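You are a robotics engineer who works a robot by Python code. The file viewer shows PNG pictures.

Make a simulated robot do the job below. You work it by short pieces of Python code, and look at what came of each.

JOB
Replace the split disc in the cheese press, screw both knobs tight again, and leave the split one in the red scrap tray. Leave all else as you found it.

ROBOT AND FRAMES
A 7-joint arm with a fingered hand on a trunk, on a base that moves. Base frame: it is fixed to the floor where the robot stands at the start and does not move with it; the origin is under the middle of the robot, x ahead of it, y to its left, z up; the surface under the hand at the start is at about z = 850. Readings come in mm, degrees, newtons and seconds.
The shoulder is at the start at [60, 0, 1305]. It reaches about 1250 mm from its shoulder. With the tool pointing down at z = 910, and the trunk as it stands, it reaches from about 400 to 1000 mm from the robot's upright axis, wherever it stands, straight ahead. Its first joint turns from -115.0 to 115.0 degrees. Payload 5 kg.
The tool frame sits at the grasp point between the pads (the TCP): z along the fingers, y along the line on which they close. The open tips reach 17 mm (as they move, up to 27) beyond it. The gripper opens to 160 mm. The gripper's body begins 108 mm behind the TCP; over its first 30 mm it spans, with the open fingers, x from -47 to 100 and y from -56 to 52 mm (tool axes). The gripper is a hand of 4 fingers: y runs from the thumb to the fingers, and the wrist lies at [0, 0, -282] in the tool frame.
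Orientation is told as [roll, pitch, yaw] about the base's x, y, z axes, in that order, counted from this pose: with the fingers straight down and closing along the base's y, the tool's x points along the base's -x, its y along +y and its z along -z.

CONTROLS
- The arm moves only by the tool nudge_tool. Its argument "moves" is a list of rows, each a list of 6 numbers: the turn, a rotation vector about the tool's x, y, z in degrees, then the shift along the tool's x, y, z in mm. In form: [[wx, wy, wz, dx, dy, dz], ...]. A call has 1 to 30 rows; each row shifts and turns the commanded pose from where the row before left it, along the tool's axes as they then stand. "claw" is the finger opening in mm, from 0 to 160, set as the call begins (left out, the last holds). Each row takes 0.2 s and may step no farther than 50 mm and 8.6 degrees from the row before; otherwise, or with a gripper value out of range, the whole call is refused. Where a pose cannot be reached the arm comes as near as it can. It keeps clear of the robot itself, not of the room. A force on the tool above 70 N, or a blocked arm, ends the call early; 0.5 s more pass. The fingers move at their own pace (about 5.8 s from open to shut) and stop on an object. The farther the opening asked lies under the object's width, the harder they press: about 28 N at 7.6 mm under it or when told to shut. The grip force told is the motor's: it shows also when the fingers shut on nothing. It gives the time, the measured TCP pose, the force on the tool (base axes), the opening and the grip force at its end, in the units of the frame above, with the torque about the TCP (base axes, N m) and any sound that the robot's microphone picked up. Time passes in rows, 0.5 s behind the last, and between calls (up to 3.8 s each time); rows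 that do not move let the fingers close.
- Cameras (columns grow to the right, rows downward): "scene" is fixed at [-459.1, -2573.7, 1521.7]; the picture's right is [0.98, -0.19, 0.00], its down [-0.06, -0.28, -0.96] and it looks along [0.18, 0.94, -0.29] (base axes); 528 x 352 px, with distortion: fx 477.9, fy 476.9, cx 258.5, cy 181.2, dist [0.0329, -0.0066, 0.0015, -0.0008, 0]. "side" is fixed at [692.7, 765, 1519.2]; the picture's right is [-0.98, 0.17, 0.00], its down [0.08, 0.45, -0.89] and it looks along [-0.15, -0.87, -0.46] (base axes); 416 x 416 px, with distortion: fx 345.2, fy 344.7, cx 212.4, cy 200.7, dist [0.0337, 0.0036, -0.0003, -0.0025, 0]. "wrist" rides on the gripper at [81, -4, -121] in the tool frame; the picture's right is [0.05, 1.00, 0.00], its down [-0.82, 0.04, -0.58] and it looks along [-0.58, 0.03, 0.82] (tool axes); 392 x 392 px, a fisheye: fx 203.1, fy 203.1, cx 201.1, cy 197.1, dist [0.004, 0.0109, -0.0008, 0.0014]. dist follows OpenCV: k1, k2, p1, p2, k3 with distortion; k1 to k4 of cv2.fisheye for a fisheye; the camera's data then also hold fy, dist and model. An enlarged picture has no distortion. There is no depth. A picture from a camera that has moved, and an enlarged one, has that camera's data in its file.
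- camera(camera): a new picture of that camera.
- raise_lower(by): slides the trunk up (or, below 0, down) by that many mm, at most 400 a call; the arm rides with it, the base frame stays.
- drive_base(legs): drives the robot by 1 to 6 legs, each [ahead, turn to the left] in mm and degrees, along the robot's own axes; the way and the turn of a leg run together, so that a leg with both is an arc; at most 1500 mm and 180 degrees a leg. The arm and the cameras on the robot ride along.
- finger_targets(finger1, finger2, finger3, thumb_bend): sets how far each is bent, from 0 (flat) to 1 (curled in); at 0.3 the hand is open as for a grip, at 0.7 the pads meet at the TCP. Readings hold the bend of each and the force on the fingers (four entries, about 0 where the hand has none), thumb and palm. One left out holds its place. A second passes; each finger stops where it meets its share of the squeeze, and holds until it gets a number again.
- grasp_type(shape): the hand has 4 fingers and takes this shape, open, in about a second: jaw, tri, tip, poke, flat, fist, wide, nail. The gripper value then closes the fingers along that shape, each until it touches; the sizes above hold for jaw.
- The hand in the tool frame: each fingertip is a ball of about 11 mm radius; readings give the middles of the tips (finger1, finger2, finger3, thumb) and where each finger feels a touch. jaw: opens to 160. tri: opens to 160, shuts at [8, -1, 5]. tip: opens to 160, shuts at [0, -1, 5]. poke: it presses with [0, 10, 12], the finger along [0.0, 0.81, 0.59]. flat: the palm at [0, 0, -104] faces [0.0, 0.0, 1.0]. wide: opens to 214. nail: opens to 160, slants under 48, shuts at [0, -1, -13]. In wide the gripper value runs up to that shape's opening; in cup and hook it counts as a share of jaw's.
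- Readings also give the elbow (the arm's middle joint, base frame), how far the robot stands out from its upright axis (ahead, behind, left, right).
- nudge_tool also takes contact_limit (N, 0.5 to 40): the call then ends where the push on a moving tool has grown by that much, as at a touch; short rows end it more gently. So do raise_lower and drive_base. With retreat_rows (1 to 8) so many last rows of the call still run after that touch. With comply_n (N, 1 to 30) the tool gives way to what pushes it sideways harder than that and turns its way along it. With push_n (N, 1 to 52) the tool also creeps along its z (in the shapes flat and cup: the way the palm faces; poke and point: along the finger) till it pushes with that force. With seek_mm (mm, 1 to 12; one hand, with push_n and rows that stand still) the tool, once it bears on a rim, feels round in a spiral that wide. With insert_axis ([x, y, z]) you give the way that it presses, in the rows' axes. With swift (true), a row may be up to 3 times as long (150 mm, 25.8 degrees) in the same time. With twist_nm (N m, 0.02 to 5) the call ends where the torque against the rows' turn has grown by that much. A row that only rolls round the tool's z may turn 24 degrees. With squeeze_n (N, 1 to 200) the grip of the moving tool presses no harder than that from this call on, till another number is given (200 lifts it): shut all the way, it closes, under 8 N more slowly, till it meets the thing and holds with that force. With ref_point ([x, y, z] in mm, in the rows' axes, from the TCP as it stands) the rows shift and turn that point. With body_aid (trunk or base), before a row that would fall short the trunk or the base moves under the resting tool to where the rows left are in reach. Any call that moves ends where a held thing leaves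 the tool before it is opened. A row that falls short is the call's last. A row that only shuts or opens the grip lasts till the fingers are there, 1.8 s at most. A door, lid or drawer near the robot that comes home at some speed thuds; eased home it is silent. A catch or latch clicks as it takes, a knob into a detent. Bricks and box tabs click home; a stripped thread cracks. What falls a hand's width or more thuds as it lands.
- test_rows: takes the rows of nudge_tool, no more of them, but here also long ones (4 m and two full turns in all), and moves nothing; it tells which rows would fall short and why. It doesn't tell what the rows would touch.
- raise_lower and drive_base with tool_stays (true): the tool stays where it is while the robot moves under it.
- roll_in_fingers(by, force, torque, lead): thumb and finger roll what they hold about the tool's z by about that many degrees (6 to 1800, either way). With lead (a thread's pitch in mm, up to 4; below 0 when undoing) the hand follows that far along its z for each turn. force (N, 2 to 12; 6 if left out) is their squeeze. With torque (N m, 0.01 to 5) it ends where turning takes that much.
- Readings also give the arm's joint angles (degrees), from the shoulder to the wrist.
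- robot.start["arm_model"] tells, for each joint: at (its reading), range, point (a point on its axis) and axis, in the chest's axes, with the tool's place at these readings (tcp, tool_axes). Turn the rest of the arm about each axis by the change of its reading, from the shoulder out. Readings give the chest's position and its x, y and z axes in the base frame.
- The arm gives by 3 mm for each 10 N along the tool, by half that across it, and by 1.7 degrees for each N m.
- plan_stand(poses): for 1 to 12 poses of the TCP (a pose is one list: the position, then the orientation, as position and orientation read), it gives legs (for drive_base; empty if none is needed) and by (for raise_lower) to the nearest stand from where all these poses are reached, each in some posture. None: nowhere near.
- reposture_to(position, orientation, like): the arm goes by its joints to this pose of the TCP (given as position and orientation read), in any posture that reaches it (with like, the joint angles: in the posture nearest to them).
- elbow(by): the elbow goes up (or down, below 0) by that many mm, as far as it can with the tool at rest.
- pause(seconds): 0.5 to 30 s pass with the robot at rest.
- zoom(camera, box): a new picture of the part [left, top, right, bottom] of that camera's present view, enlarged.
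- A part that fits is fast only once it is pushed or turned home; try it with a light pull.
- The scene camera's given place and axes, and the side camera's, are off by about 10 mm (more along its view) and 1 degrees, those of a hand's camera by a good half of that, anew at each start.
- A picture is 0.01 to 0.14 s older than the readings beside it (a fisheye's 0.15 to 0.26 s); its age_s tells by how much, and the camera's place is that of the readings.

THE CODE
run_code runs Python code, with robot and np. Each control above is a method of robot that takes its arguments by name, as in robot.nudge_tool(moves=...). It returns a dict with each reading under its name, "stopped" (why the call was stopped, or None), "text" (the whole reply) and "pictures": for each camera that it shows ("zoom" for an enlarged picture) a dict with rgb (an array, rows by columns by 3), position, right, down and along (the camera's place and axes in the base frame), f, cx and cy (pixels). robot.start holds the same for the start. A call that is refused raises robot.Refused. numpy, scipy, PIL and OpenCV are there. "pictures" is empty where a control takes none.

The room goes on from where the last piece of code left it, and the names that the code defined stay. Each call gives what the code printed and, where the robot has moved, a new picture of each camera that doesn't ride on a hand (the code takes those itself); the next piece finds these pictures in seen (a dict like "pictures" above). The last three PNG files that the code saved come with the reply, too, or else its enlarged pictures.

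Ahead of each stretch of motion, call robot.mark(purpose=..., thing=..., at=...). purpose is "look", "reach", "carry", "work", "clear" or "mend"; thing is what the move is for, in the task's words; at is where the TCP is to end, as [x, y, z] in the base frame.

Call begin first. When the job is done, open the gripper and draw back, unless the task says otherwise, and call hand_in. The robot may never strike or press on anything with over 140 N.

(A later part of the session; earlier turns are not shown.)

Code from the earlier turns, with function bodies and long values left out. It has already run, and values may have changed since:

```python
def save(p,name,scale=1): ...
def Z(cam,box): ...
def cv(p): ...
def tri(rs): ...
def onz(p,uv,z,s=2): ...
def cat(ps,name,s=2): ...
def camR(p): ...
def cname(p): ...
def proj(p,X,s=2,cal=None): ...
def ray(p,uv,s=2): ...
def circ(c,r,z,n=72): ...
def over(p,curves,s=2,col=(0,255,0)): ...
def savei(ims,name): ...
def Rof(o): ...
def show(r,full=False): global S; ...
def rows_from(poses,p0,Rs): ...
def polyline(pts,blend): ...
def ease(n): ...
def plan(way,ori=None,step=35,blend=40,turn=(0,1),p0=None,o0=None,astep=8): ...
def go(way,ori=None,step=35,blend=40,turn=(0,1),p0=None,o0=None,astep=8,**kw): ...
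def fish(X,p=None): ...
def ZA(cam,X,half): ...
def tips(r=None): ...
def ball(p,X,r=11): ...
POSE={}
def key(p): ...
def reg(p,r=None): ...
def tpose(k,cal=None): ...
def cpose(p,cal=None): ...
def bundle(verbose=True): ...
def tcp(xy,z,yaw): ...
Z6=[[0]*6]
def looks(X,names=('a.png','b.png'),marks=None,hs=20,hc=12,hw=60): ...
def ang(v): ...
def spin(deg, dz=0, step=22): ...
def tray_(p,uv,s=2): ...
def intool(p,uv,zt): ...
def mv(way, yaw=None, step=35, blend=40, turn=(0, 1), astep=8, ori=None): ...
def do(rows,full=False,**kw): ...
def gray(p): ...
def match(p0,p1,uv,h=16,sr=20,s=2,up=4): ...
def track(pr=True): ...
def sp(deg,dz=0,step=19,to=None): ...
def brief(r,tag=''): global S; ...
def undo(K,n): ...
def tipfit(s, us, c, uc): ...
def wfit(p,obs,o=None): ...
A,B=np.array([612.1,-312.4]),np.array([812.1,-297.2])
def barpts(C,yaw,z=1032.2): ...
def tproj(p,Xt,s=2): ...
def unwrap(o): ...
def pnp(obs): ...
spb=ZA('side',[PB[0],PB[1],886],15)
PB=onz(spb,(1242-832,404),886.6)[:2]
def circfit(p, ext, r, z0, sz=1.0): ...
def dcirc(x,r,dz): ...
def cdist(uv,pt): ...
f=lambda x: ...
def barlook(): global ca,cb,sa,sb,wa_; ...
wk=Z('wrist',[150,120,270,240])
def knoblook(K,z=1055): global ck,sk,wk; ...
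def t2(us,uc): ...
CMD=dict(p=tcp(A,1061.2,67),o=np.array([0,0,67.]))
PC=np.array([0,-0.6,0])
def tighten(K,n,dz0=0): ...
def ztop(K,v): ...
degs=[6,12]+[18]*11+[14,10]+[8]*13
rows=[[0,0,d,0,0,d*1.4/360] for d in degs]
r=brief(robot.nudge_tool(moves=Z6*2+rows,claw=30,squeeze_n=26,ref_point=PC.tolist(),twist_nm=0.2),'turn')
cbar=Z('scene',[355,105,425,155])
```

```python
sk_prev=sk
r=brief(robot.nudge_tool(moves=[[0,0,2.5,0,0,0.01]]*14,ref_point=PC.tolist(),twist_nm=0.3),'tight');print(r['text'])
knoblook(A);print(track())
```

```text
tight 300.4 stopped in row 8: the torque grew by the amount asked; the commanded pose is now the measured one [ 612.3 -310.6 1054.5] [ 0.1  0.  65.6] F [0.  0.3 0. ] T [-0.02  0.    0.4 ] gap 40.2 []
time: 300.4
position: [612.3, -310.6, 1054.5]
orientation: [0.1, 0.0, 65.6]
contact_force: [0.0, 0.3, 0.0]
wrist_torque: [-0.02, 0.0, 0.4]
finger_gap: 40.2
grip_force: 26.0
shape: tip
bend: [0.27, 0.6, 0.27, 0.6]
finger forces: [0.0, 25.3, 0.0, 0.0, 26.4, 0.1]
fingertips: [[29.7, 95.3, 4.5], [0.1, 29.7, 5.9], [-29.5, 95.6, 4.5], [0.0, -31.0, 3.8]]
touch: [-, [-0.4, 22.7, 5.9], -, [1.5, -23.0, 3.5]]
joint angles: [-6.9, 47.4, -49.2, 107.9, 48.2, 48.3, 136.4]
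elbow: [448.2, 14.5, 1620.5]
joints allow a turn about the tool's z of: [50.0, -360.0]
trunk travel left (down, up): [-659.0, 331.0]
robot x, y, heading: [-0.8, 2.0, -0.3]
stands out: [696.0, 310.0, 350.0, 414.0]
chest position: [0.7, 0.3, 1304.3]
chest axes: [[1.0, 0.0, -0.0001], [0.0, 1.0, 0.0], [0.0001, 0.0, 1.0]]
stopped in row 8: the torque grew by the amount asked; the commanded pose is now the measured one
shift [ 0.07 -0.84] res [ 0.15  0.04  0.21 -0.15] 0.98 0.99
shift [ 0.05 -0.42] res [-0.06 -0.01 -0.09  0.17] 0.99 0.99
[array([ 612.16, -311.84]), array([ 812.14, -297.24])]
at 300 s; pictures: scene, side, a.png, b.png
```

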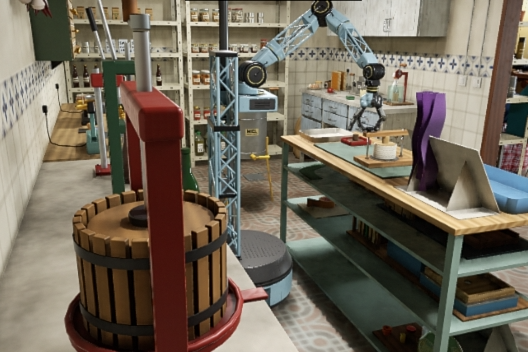

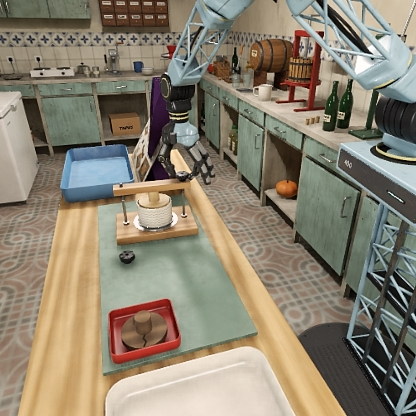

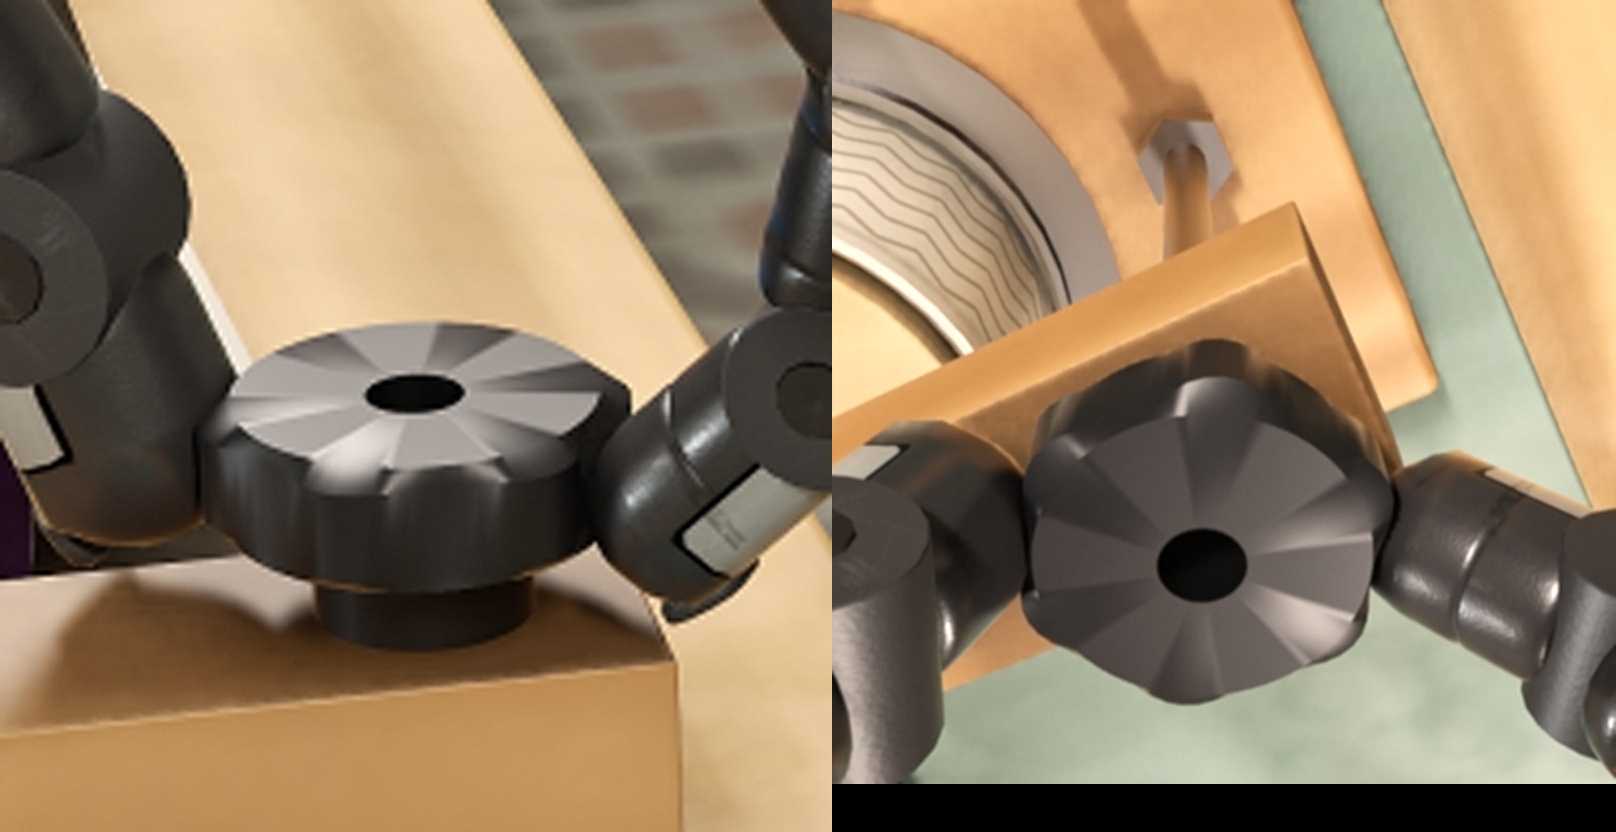

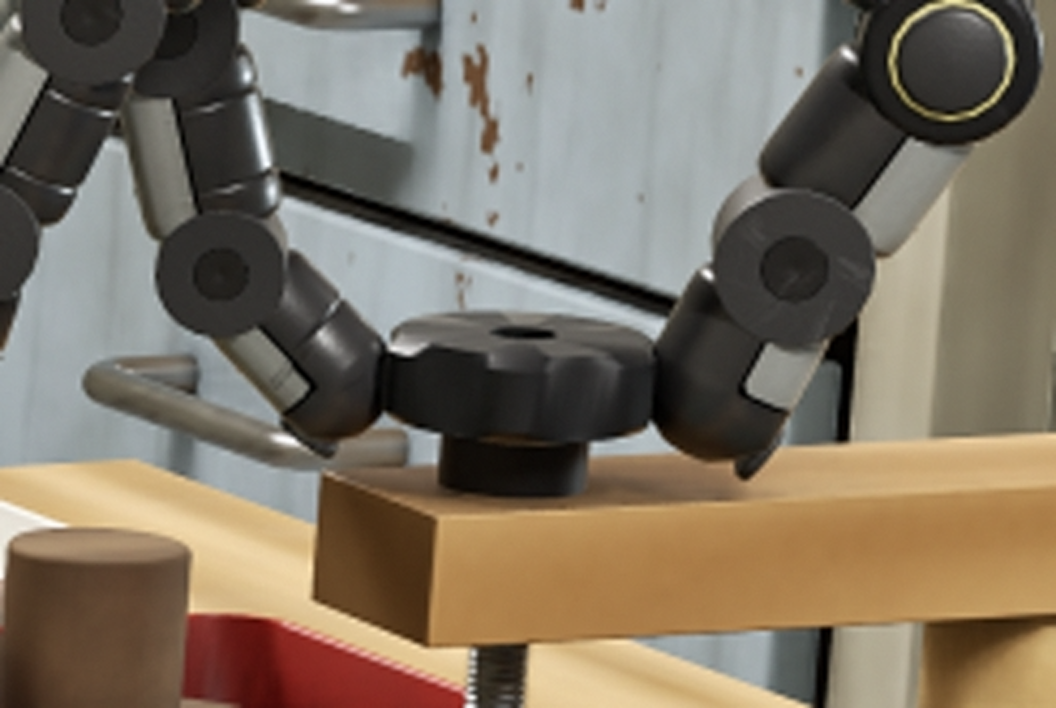

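```python
r=brief(robot.nudge_tool(moves=[[0,0,2,0,0,0.01]]*9,ref_point=PC.tolist(),twist_nm=0.3,squeeze_n=28),'tight');print(r['text'])
knoblook(A);print(track())
```

```text
tight 302.4 None [ 613.4 -310.5 1053.3] [ 0.5  0.1 47.5] F [1.7 0.5 0.7] T [-0.03  0.03  0.42] gap 40.7 []
time: 302.4
position: [613.4, -310.5, 1053.3]
orientation: [0.5, 0.1, 47.5]
contact_force: [1.7, 0.5, 0.7]
wrist_torque: [-0.03, 0.03, 0.42]
finger_gap: 40.7
grip_force: 27.7
shape: tip
bend: [0.27, 0.61, 0.27, 0.59]
finger forces: [0.0, 24.6, 0.0, 0.0, 26.1, 0.0]
fingertips: [[29.7, 95.3, 4.5], [0.0, 29.3, 6.5], [-29.5, 95.6, 4.5], [0.1, -32.5, 2.1]]
touch: [-, [0.0, 22.4, 6.0], -, [0.3, -22.8, 3.0]]
joint angles: [-8.9, 49.4, -52.6, 107.7, 51.3, 50.7, 152.3]
elbow: [455.8, 28.6, 1607.8]
joints allow a turn about the tool's z of: [30.0, -360.0]
trunk travel left (down, up): [-659.0, 331.0]
robot x, y, heading: [-0.8, 2.1, -0.3]
stands out: [687.0, 310.0, 350.0, 399.0]
chest position: [1.1, 0.6, 1304.3]
chest axes: [[1.0, -0.0004, -0.0004], [0.0004, 1.0, -0.0002], [0.0004, 0.0002, 1.0]]
shift [ 0.07 -0.84] res [ 0.15  0.04  0.21 -0.15] 0.98 0.99
shift [ 0.05 -0.42] res [-0.06 -0.01 -0.09  0.17] 0.99 0.99
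[array([ 612.16, -311.84]), array([ 812.14, -297.24])]
at 302 s; pictures: scene, side, a.png, b.png
```

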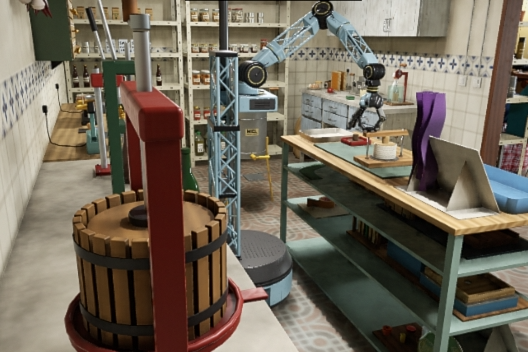

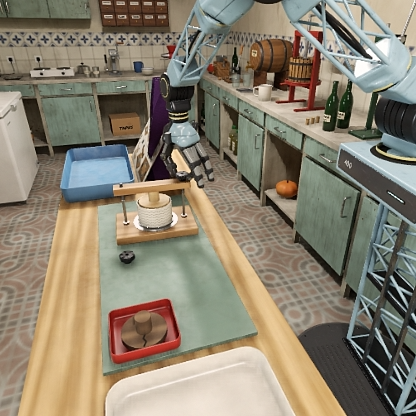

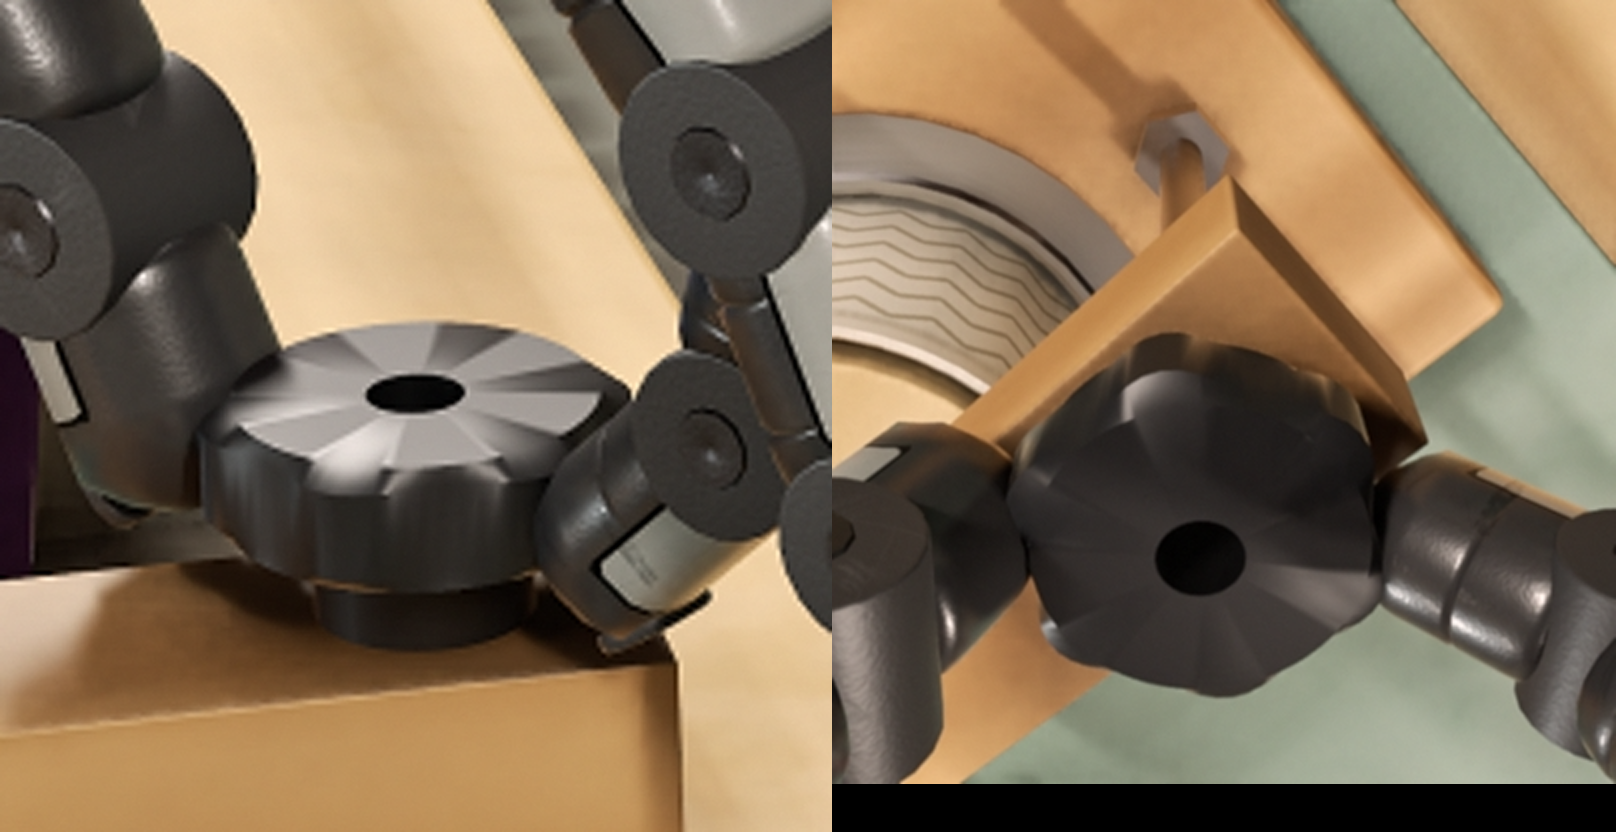

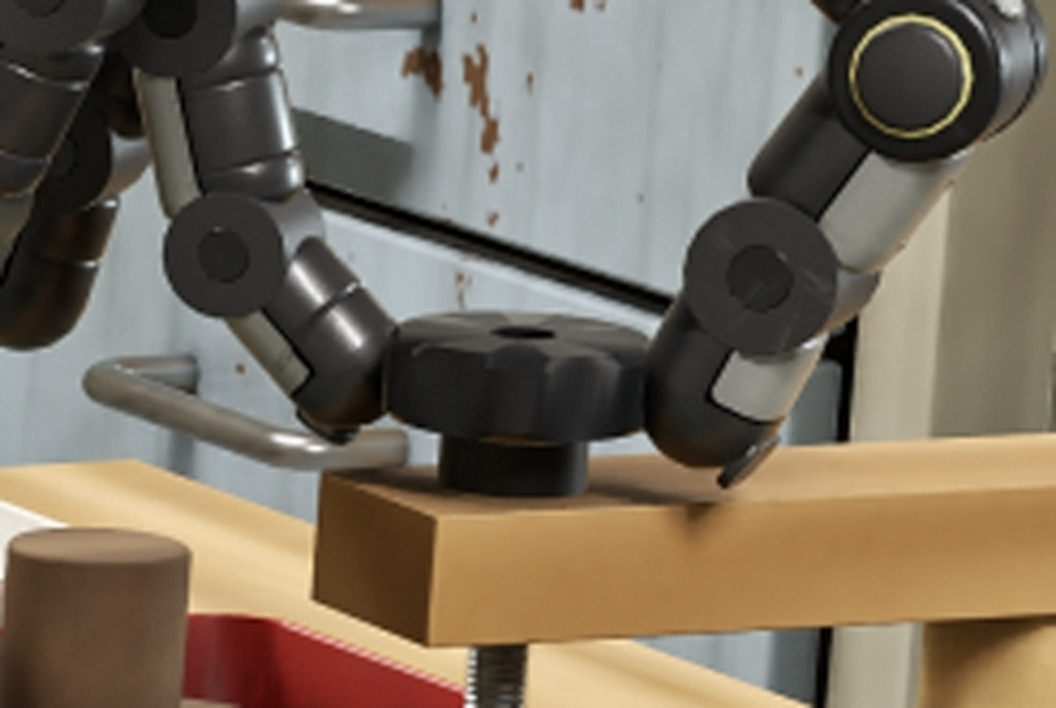

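```python
l1=onz(spb,(1027-832,430),883.5);l2=onz(spb,(1462-832,410),883.5);la=ang(l1-l2);yB=((la-60+70+30)%60)-30-70;print(la,yB)
CMD=dict(p=np.array([612.3,-311.0,1054.2]),o=np.array([0.4,0.1,-312.8]));p=CMD['p'].copy()
robot.mark(purpose='clear',thing='near knob',at=[p[0],p[1],1100])
do(Z6,claw=56)
robot.mark(purpose='reach',thing='far knob',at=[PB[0],PB[1],885])
rows=mv([p+[0,0,65],[PB[0],PB[1],1110],tcp(PB,915,yB)],yB,blend=45,step=40,turn=(0.05,0.74),astep=14.5)
print(len(rows),robot.test_rows(moves=rows)['text'])
r=do(rows,claw=58,swift=True)
wk=Z('wrist',[150,110,270,230]);sk=ZA('side',np.r_[PB,895],20)
savei([over(wk,[np.r_[PB,886.6]]),over(sk,[np.r_[PB,886.6]])],'a.png')
```

```text
-5.5213028681039535 -65.52130286810396
{'time': 304.1, 'stopped': None, 'position': [612.8, -310.2, 1054.4], 'orientation': [0.3, 0.1, 47.1], 'contact_force': [0.4, -0.3, 0.6], 'wrist_torque': [0.04, 0.0, -0.01], 'finger_gap': 58.1, 'grip_force': 0.0, 'finger forces': [0.1, 0.0, 0.0, 0.0, 0.0, 0.1]} j7 152.9
    {'mean force': [0.9, 0.1, -0.5]}
28 every row is in reach
fingertips at the last pose, as now bent (base frame): [[906.0, -45.0, 929.0], [842.0, -107.0, 910.0], [931.0, -100.0, 930.0], [769.0, -140.0, 912.0]]
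{'time': 310.2, 'stopped': None, 'position': [805.9, -123.5, 915.6], 'orientation': [0.2, -0.2, -65.8], 'contact_force': [-0.2, -0.5, 0.1], 'wrist_torque': [0.03, 0.03, 0.01], 'finger_gap': 57.9, 'grip_force': 0.1, 'finger forces': [0.0, 0.0, 0.0, 0.1, 0.0, 0.0]} j7 -31.5
at 310 s; pictures: scene, side, a.png
```

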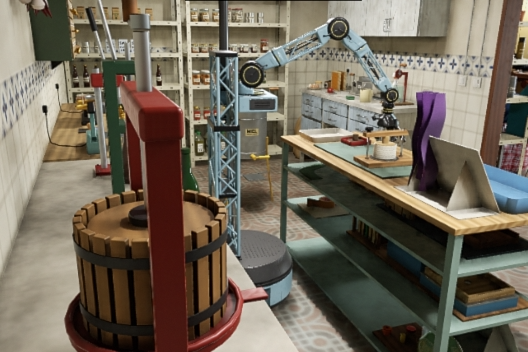

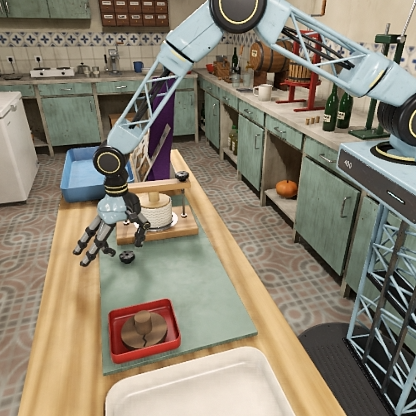

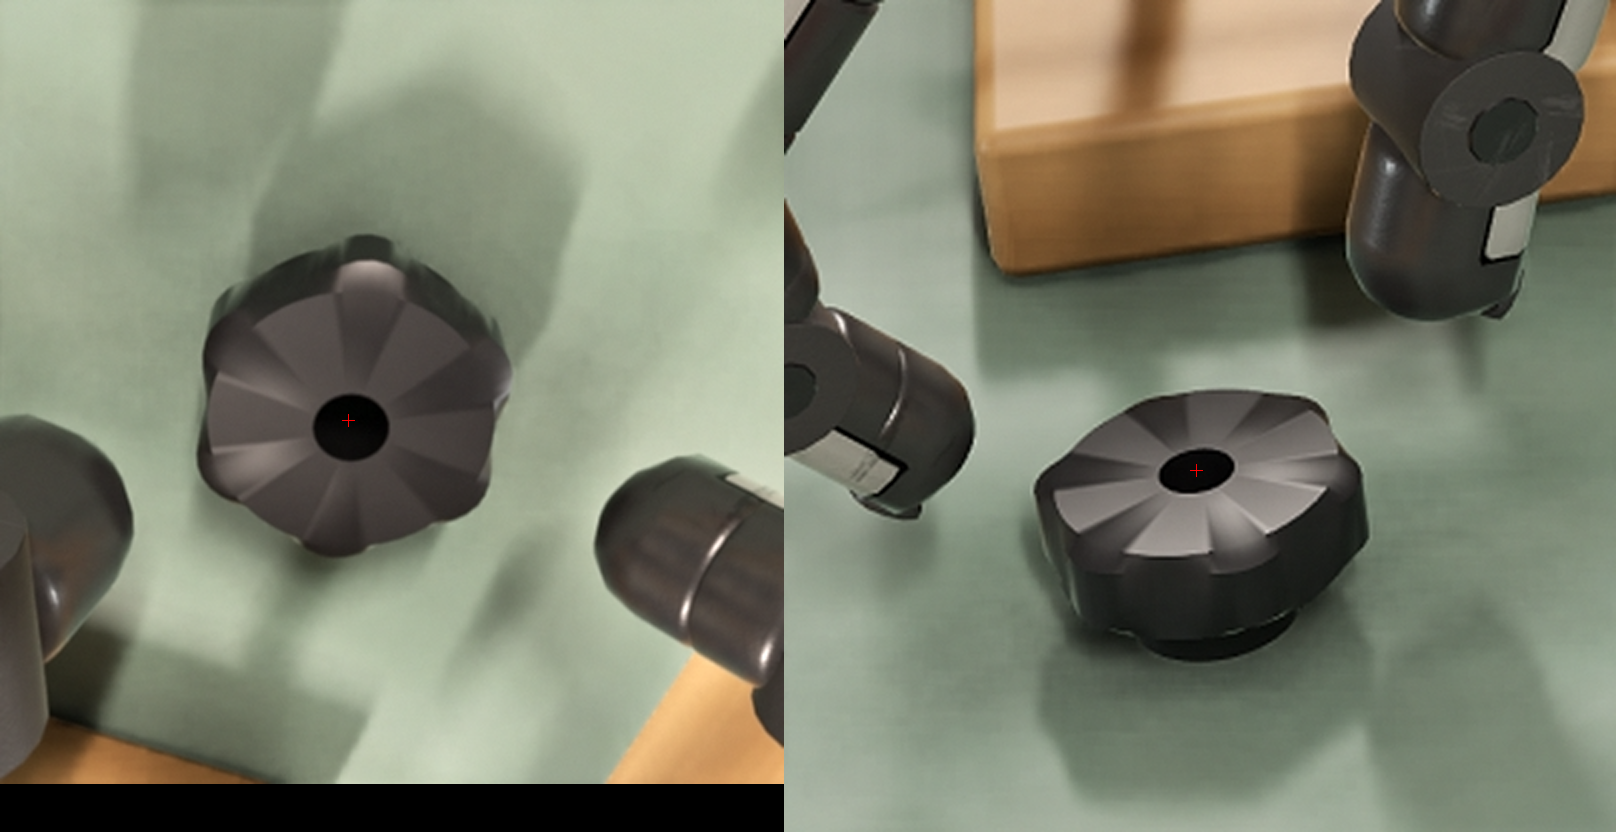

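```python
kt=intool(wk,(351,428),29.5);print(kt,POSE[key(wk)]['t'])
o=np.array([0.2,-0.2,-65.8]);est=np.r_[PB,886.6]-Rof(o)@kt;print(est,CMD)
CMD=dict(p=0.7*est+0.3*CMD['p'],o=0.7*o+0.3*CMD['o'])
r=do(mv([tcp(PB,885.5,-69)],-69,step=10),claw=52)
wk0=Z('wrist',[150,120,270,240])
r=do(Z6*3,claw=32,squeeze_n=14)
wk1=Z('wrist',[150,120,270,240]);print(r['fingertips'],r['touch'])
savei([over(wk0,[]),over(wk1,[])],'c.png')
if 38<r['finger_gap']<44:
    CMD['p']=0.5*CMD['p']+0.5*np.array(r['position']);p=CMD['p'].copy()
    robot.mark(purpose='carry',thing='far knob',at=[B[0],B[1],1062])
    tg=tcp(B,1073,72)
    r=do(mv([p+[0,0,215],tg+[0,0,30],tg],72,blend=60,step=34,turn=(0.03,0.97),astep=8.5))
    knoblook(B);print(track())
```

```text
[ 1.44 -2.74 29.5 ] [ 807.05 -123.15  915.89]
[ 806.04 -122.06  916.11] {'p': array([ 803.63, -121.68,  915.  ]), 'o': array([  0.  ,   0.  , -65.52])}
{'time': 311.7, 'stopped': None, 'position': [804.6, -123.4, 885.6], 'orientation': [0.0, -0.3, -69.0], 'contact_force': [0.5, -0.8, -0.2], 'wrist_torque': [0.02, 0.02, 0.0], 'finger_gap': 51.2, 'grip_force': 0.0, 'finger forces': [0.0, 0.0, 0.0, 0.0, 0.1, 0.1]} j7 -29.0
{'time': 313.1, 'stopped': None, 'position': [804.4, -123.3, 885.7], 'orientation': [0.1, -0.3, -69.0], 'contact_force': [-0.5, -0.1, -0.2], 'wrist_torque': [0.03, 0.02, 0.02], 'finger_gap': 42.1, 'grip_force': 14.0, 'finger forces': [0.1, 12.8, 0.1, 0.0, 12.6, 0.0]} j7 -29.0
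    {'mean force': [0.14, -0.05, -0.05]}
[[30.6, 108.2, -1.6], [-0.3, 30.4, 6.6], [-29.8, 107.8, -1.5], [0.3, -33.2, 4.5]] [None, [1.3, 22.7, 5.2], None, [1.8, -23.9, 4.5]]
{'time': 318.0, 'stopped': None, 'position': [811.2, -297.7, 1073.0], 'orientation': [0.0, 0.0, 71.9], 'contact_force': [0.3, 0.3, -1.1], 'wrist_torque': [0.02, 0.04, 0.02], 'finger_gap': 42.1, 'grip_force': 13.7, 'finger forces': [0.1, 12.6, 0.0, 0.1, 12.4, 0.1]} j7 -162.8
shift [ 0.07 -0.84] res [ 0.15  0.04  0.21 -0.15] 0.98 0.99
shift [ 0.05 -0.42] res [-0.06 -0.01 -0.09  0.17] 0.99 0.99
[array([ 612.16, -311.84]), array([ 812.14, -297.24])]
at 318 s; pictures: scene, side, c.png, a.png, b.png
```

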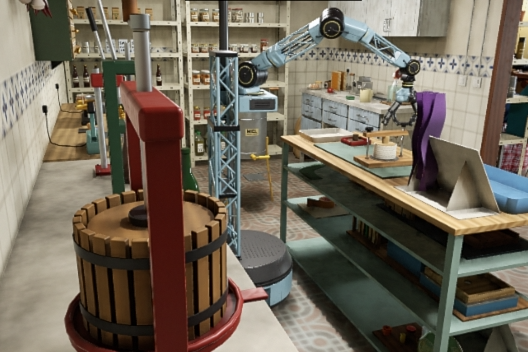

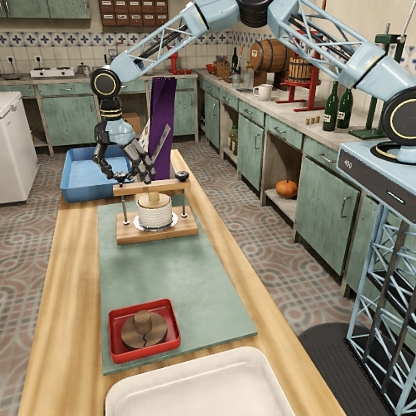

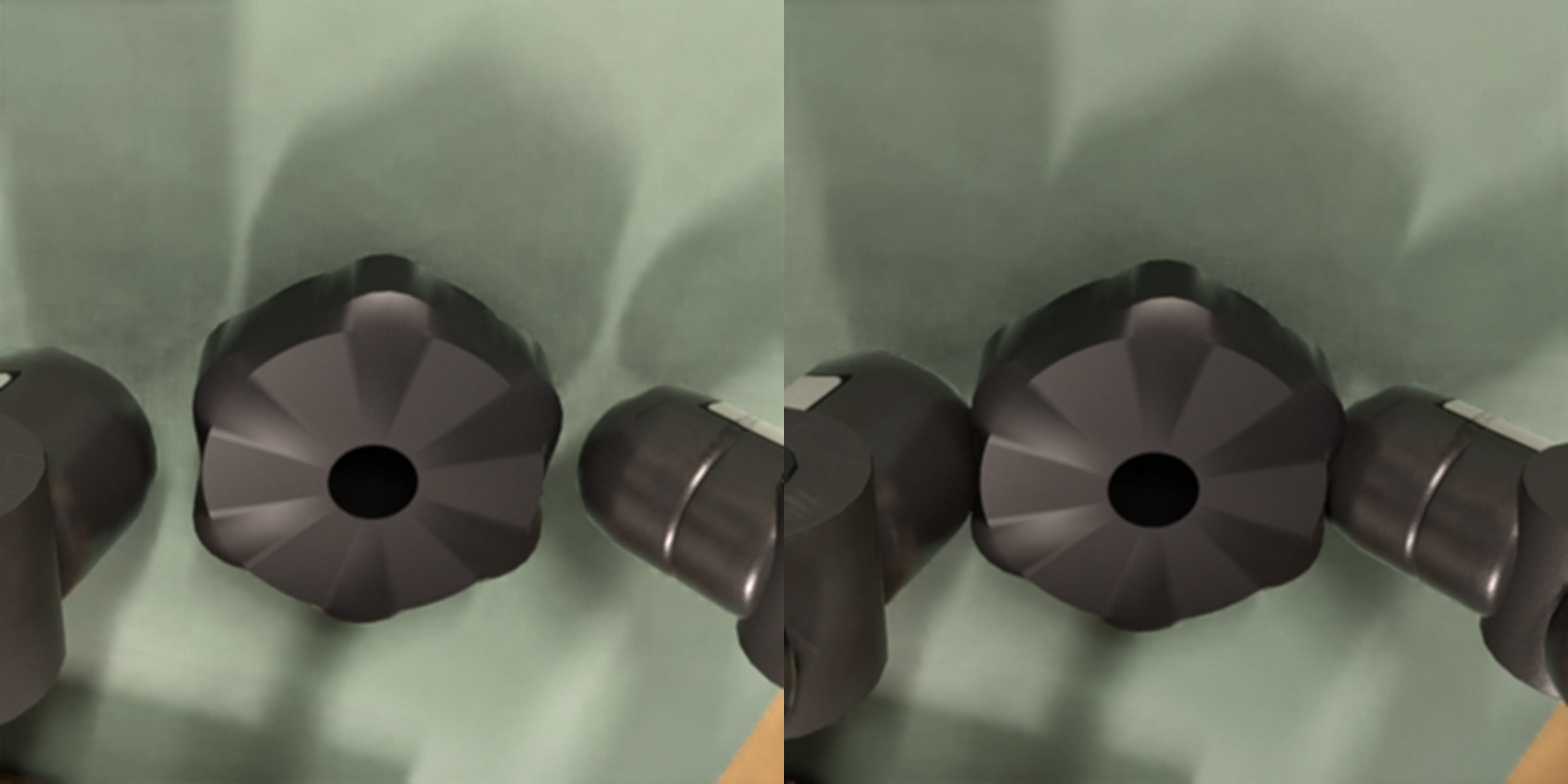

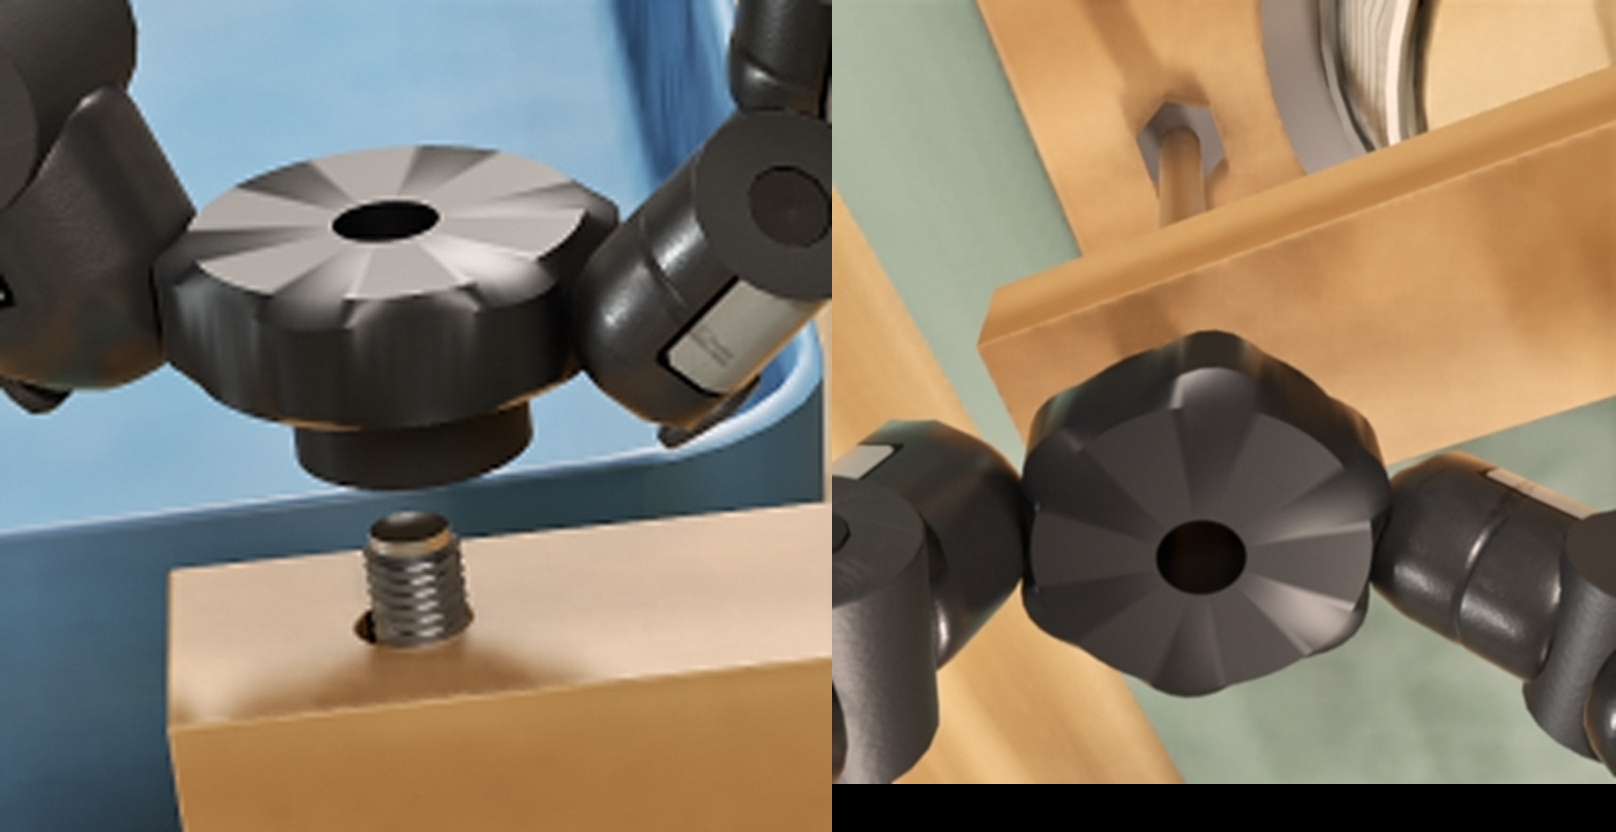

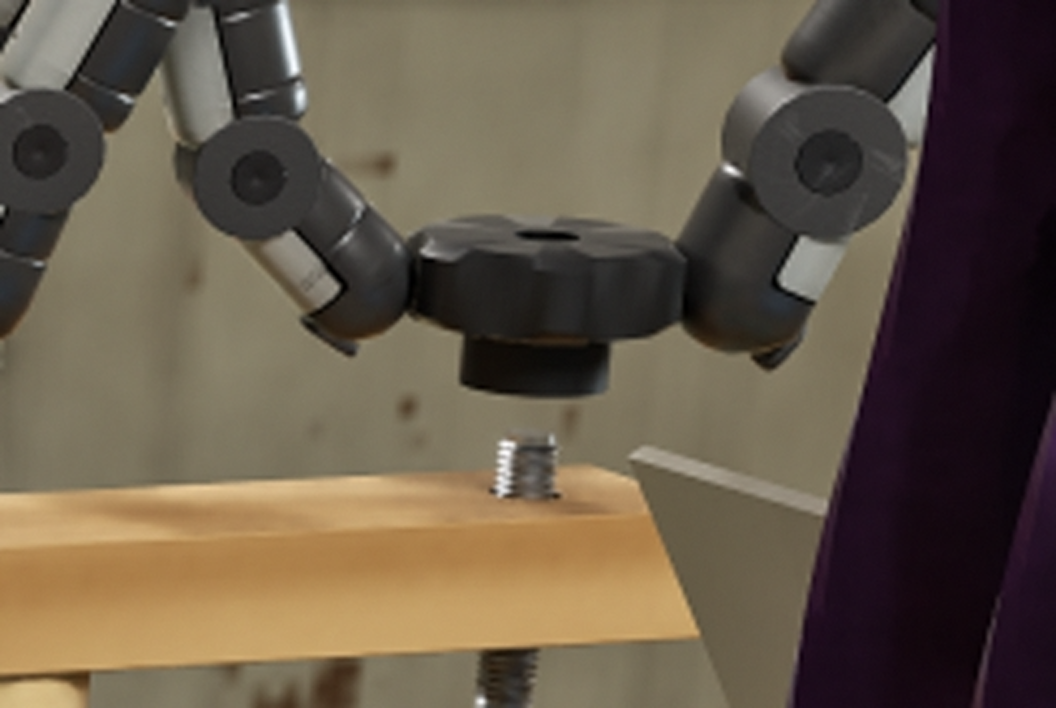

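```python
kt_=t2((386,220),(548,235));kb_=t2((414,440),(533.5,384));rt_=t2((410,526),(529,437))
print(kt_,kb_,rt_,sep='\n');print('in tool',intool(wk,(1201-832,557),-1.5))
d=rt_[0][:2]-0.5*(kb_[0][:2]+kt_[0][:2]);d[1]*=0.8;print(d)
assert np.abs(d).max()<3
p=CMD['p'].copy()
r=do(mv([p+[d[0],d[1],-4],p+[d[0],d[1],-18]],step=2.5,blend=2),contact_limit=4)
knoblook(B)
```

```text
(array([ 810.57, -300.51, 1076.05]), array([0.1, 0.1]))
(array([ 810.72, -300.52, 1050.95]), array([0.25, 0.25]))
(array([ 811.98, -298.83, 1041.74]), array([0.49, 0.49]))
in tool [ 0.85 -0.83 -1.5 ]
[1.34 1.35]
{'time': 320.4, 'stopped': "stopped in row 9: the force on the tool changed by as much as was asked; the commanded pose now lies on the row's line, as far along as the tool got", 'position': [812.5, -295.6, 1060.4], 'orientation': [0.2, 0.0, 71.8], 'contact_force': [-1.1, 1.4, 1.3], 'wrist_torque': [0.02, 0.06, 0.03], 'finger_gap': 42.2, 'grip_force': 14.0, 'finger forces': [0.0, 13.9, 0.1, 0.0, 13.0, 0.0]} j7 -162.5
at 320 s; pictures: scene, side, a.png, b.png
```

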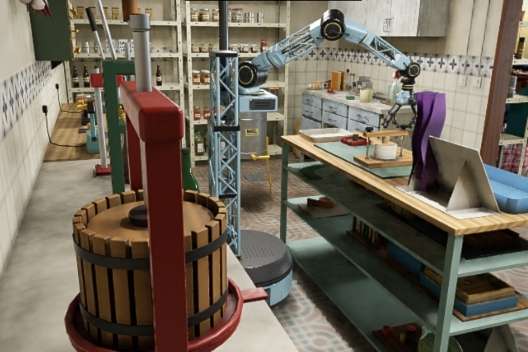

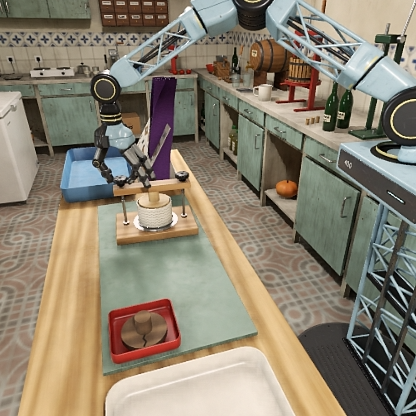

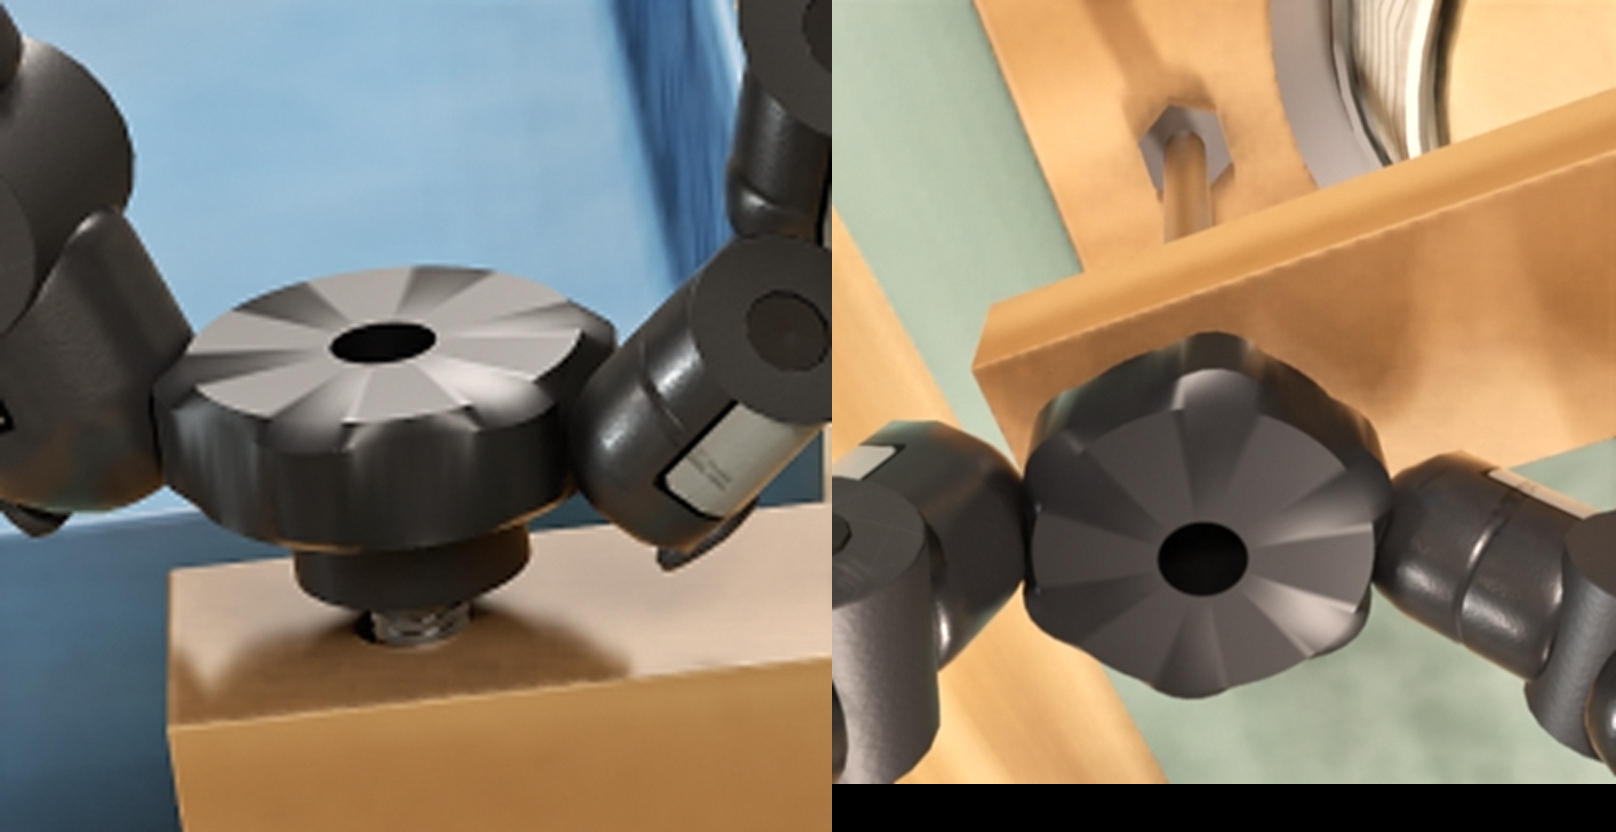

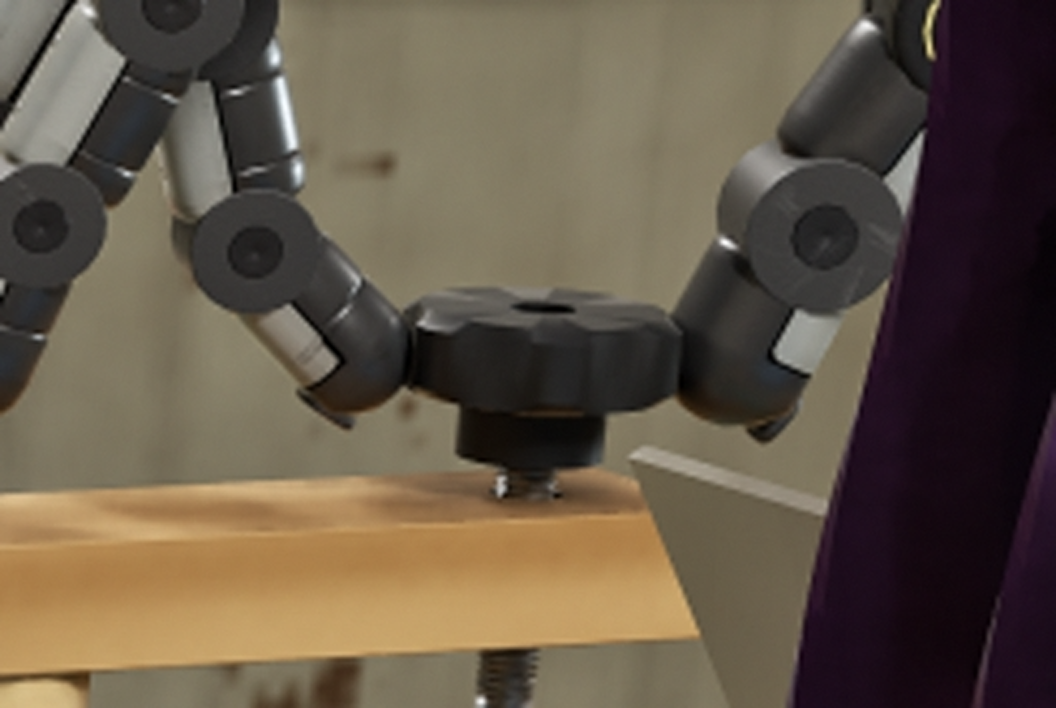

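```python
print(ztop(B,343));sk0=sk
PC=np.array([0.6,-0.8,0])
CMD=dict(p=tcp(B,1061.5,72),o=np.array([0,0,72.]))
robot.mark(purpose='work',thing='far knob (screw tight)',at=[B[0],B[1],1056])
r=brief(robot.nudge_tool(moves=sp(-360,-1.9,17)+Z6*2,ref_point=PC.tolist(),twist_nm=0.25),'turn')
knoblook(B);uv,q=match(sk0,sk,(383,343),h=30);print(uv,q,ztop(B,uv[1]))
if r['stopped'] is None and ztop(B,343)-ztop(B,uv[1])>1.0:
    CMD['p']=CMD['p']-np.r_[0.1*np.array(r['mean force'][:2]),0];PC=np.array([0,-0.6,0])
    tighten(B,2,0.9)
    knoblook(B);uv,q=match(sk0,sk,(383,343),h=30,sr=30);print(uv,q,ztop(B,uv[1]))
print(track(),CMD)
```

```text
1063.8
turn 325.7 None [ 812.3 -294.3 1058.7] [ 0.2  0.  71.7] F [-1.18  0.32  2.28] T [-0.01  0.04  0.  ] gap 42.2 []
[384. 356.] 0.9974983930587769 1062.3
back 331.3 None [ 812.6 -296.9 1058.7] [-0.2  0.1 72. ] F [ 0.   0.  -0.4] T [ 0.03 -0.03 -0.01] gap 56.5 []
turn 337.0 None [ 812.9 -296.2 1057.2] [-0.2 -0.2 71.7] F [-0.6 -0.8 -0.5] T [0.   0.01 0.  ] gap 42.0 []
back 342.5 None [ 812.4 -296.  1058.8] [-0.1  0.1 71.8] F [0.  0.  0.9] T [-0.05  0.    0.  ] gap 55.1 []
turn 348.4 None [ 812.9 -296.3 1055.9] [-0.1 -0.1 71.5] F [-0.9 -0.3  1.3] T [0.01 0.05 0.03] gap 40.8 []
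[386.5 383. ] 0.9909986257553101 1059.25
shift [ 0.3  -0.91] res [ 0.09  0.01  0.12 -0.14] 0.98 0.99
shift [ 0.2  -0.36] res [0.06 0.1  0.08 0.13] 0.98 0.99
[array([ 612.39, -311.92]), array([ 812.29, -297.17])] {'p': array([ 811.53, -297.01, 1057.5 ]), 'o': array([   0.,    0., -288.])}
at 348 s; pictures: scene, side, a.png, b.png
```

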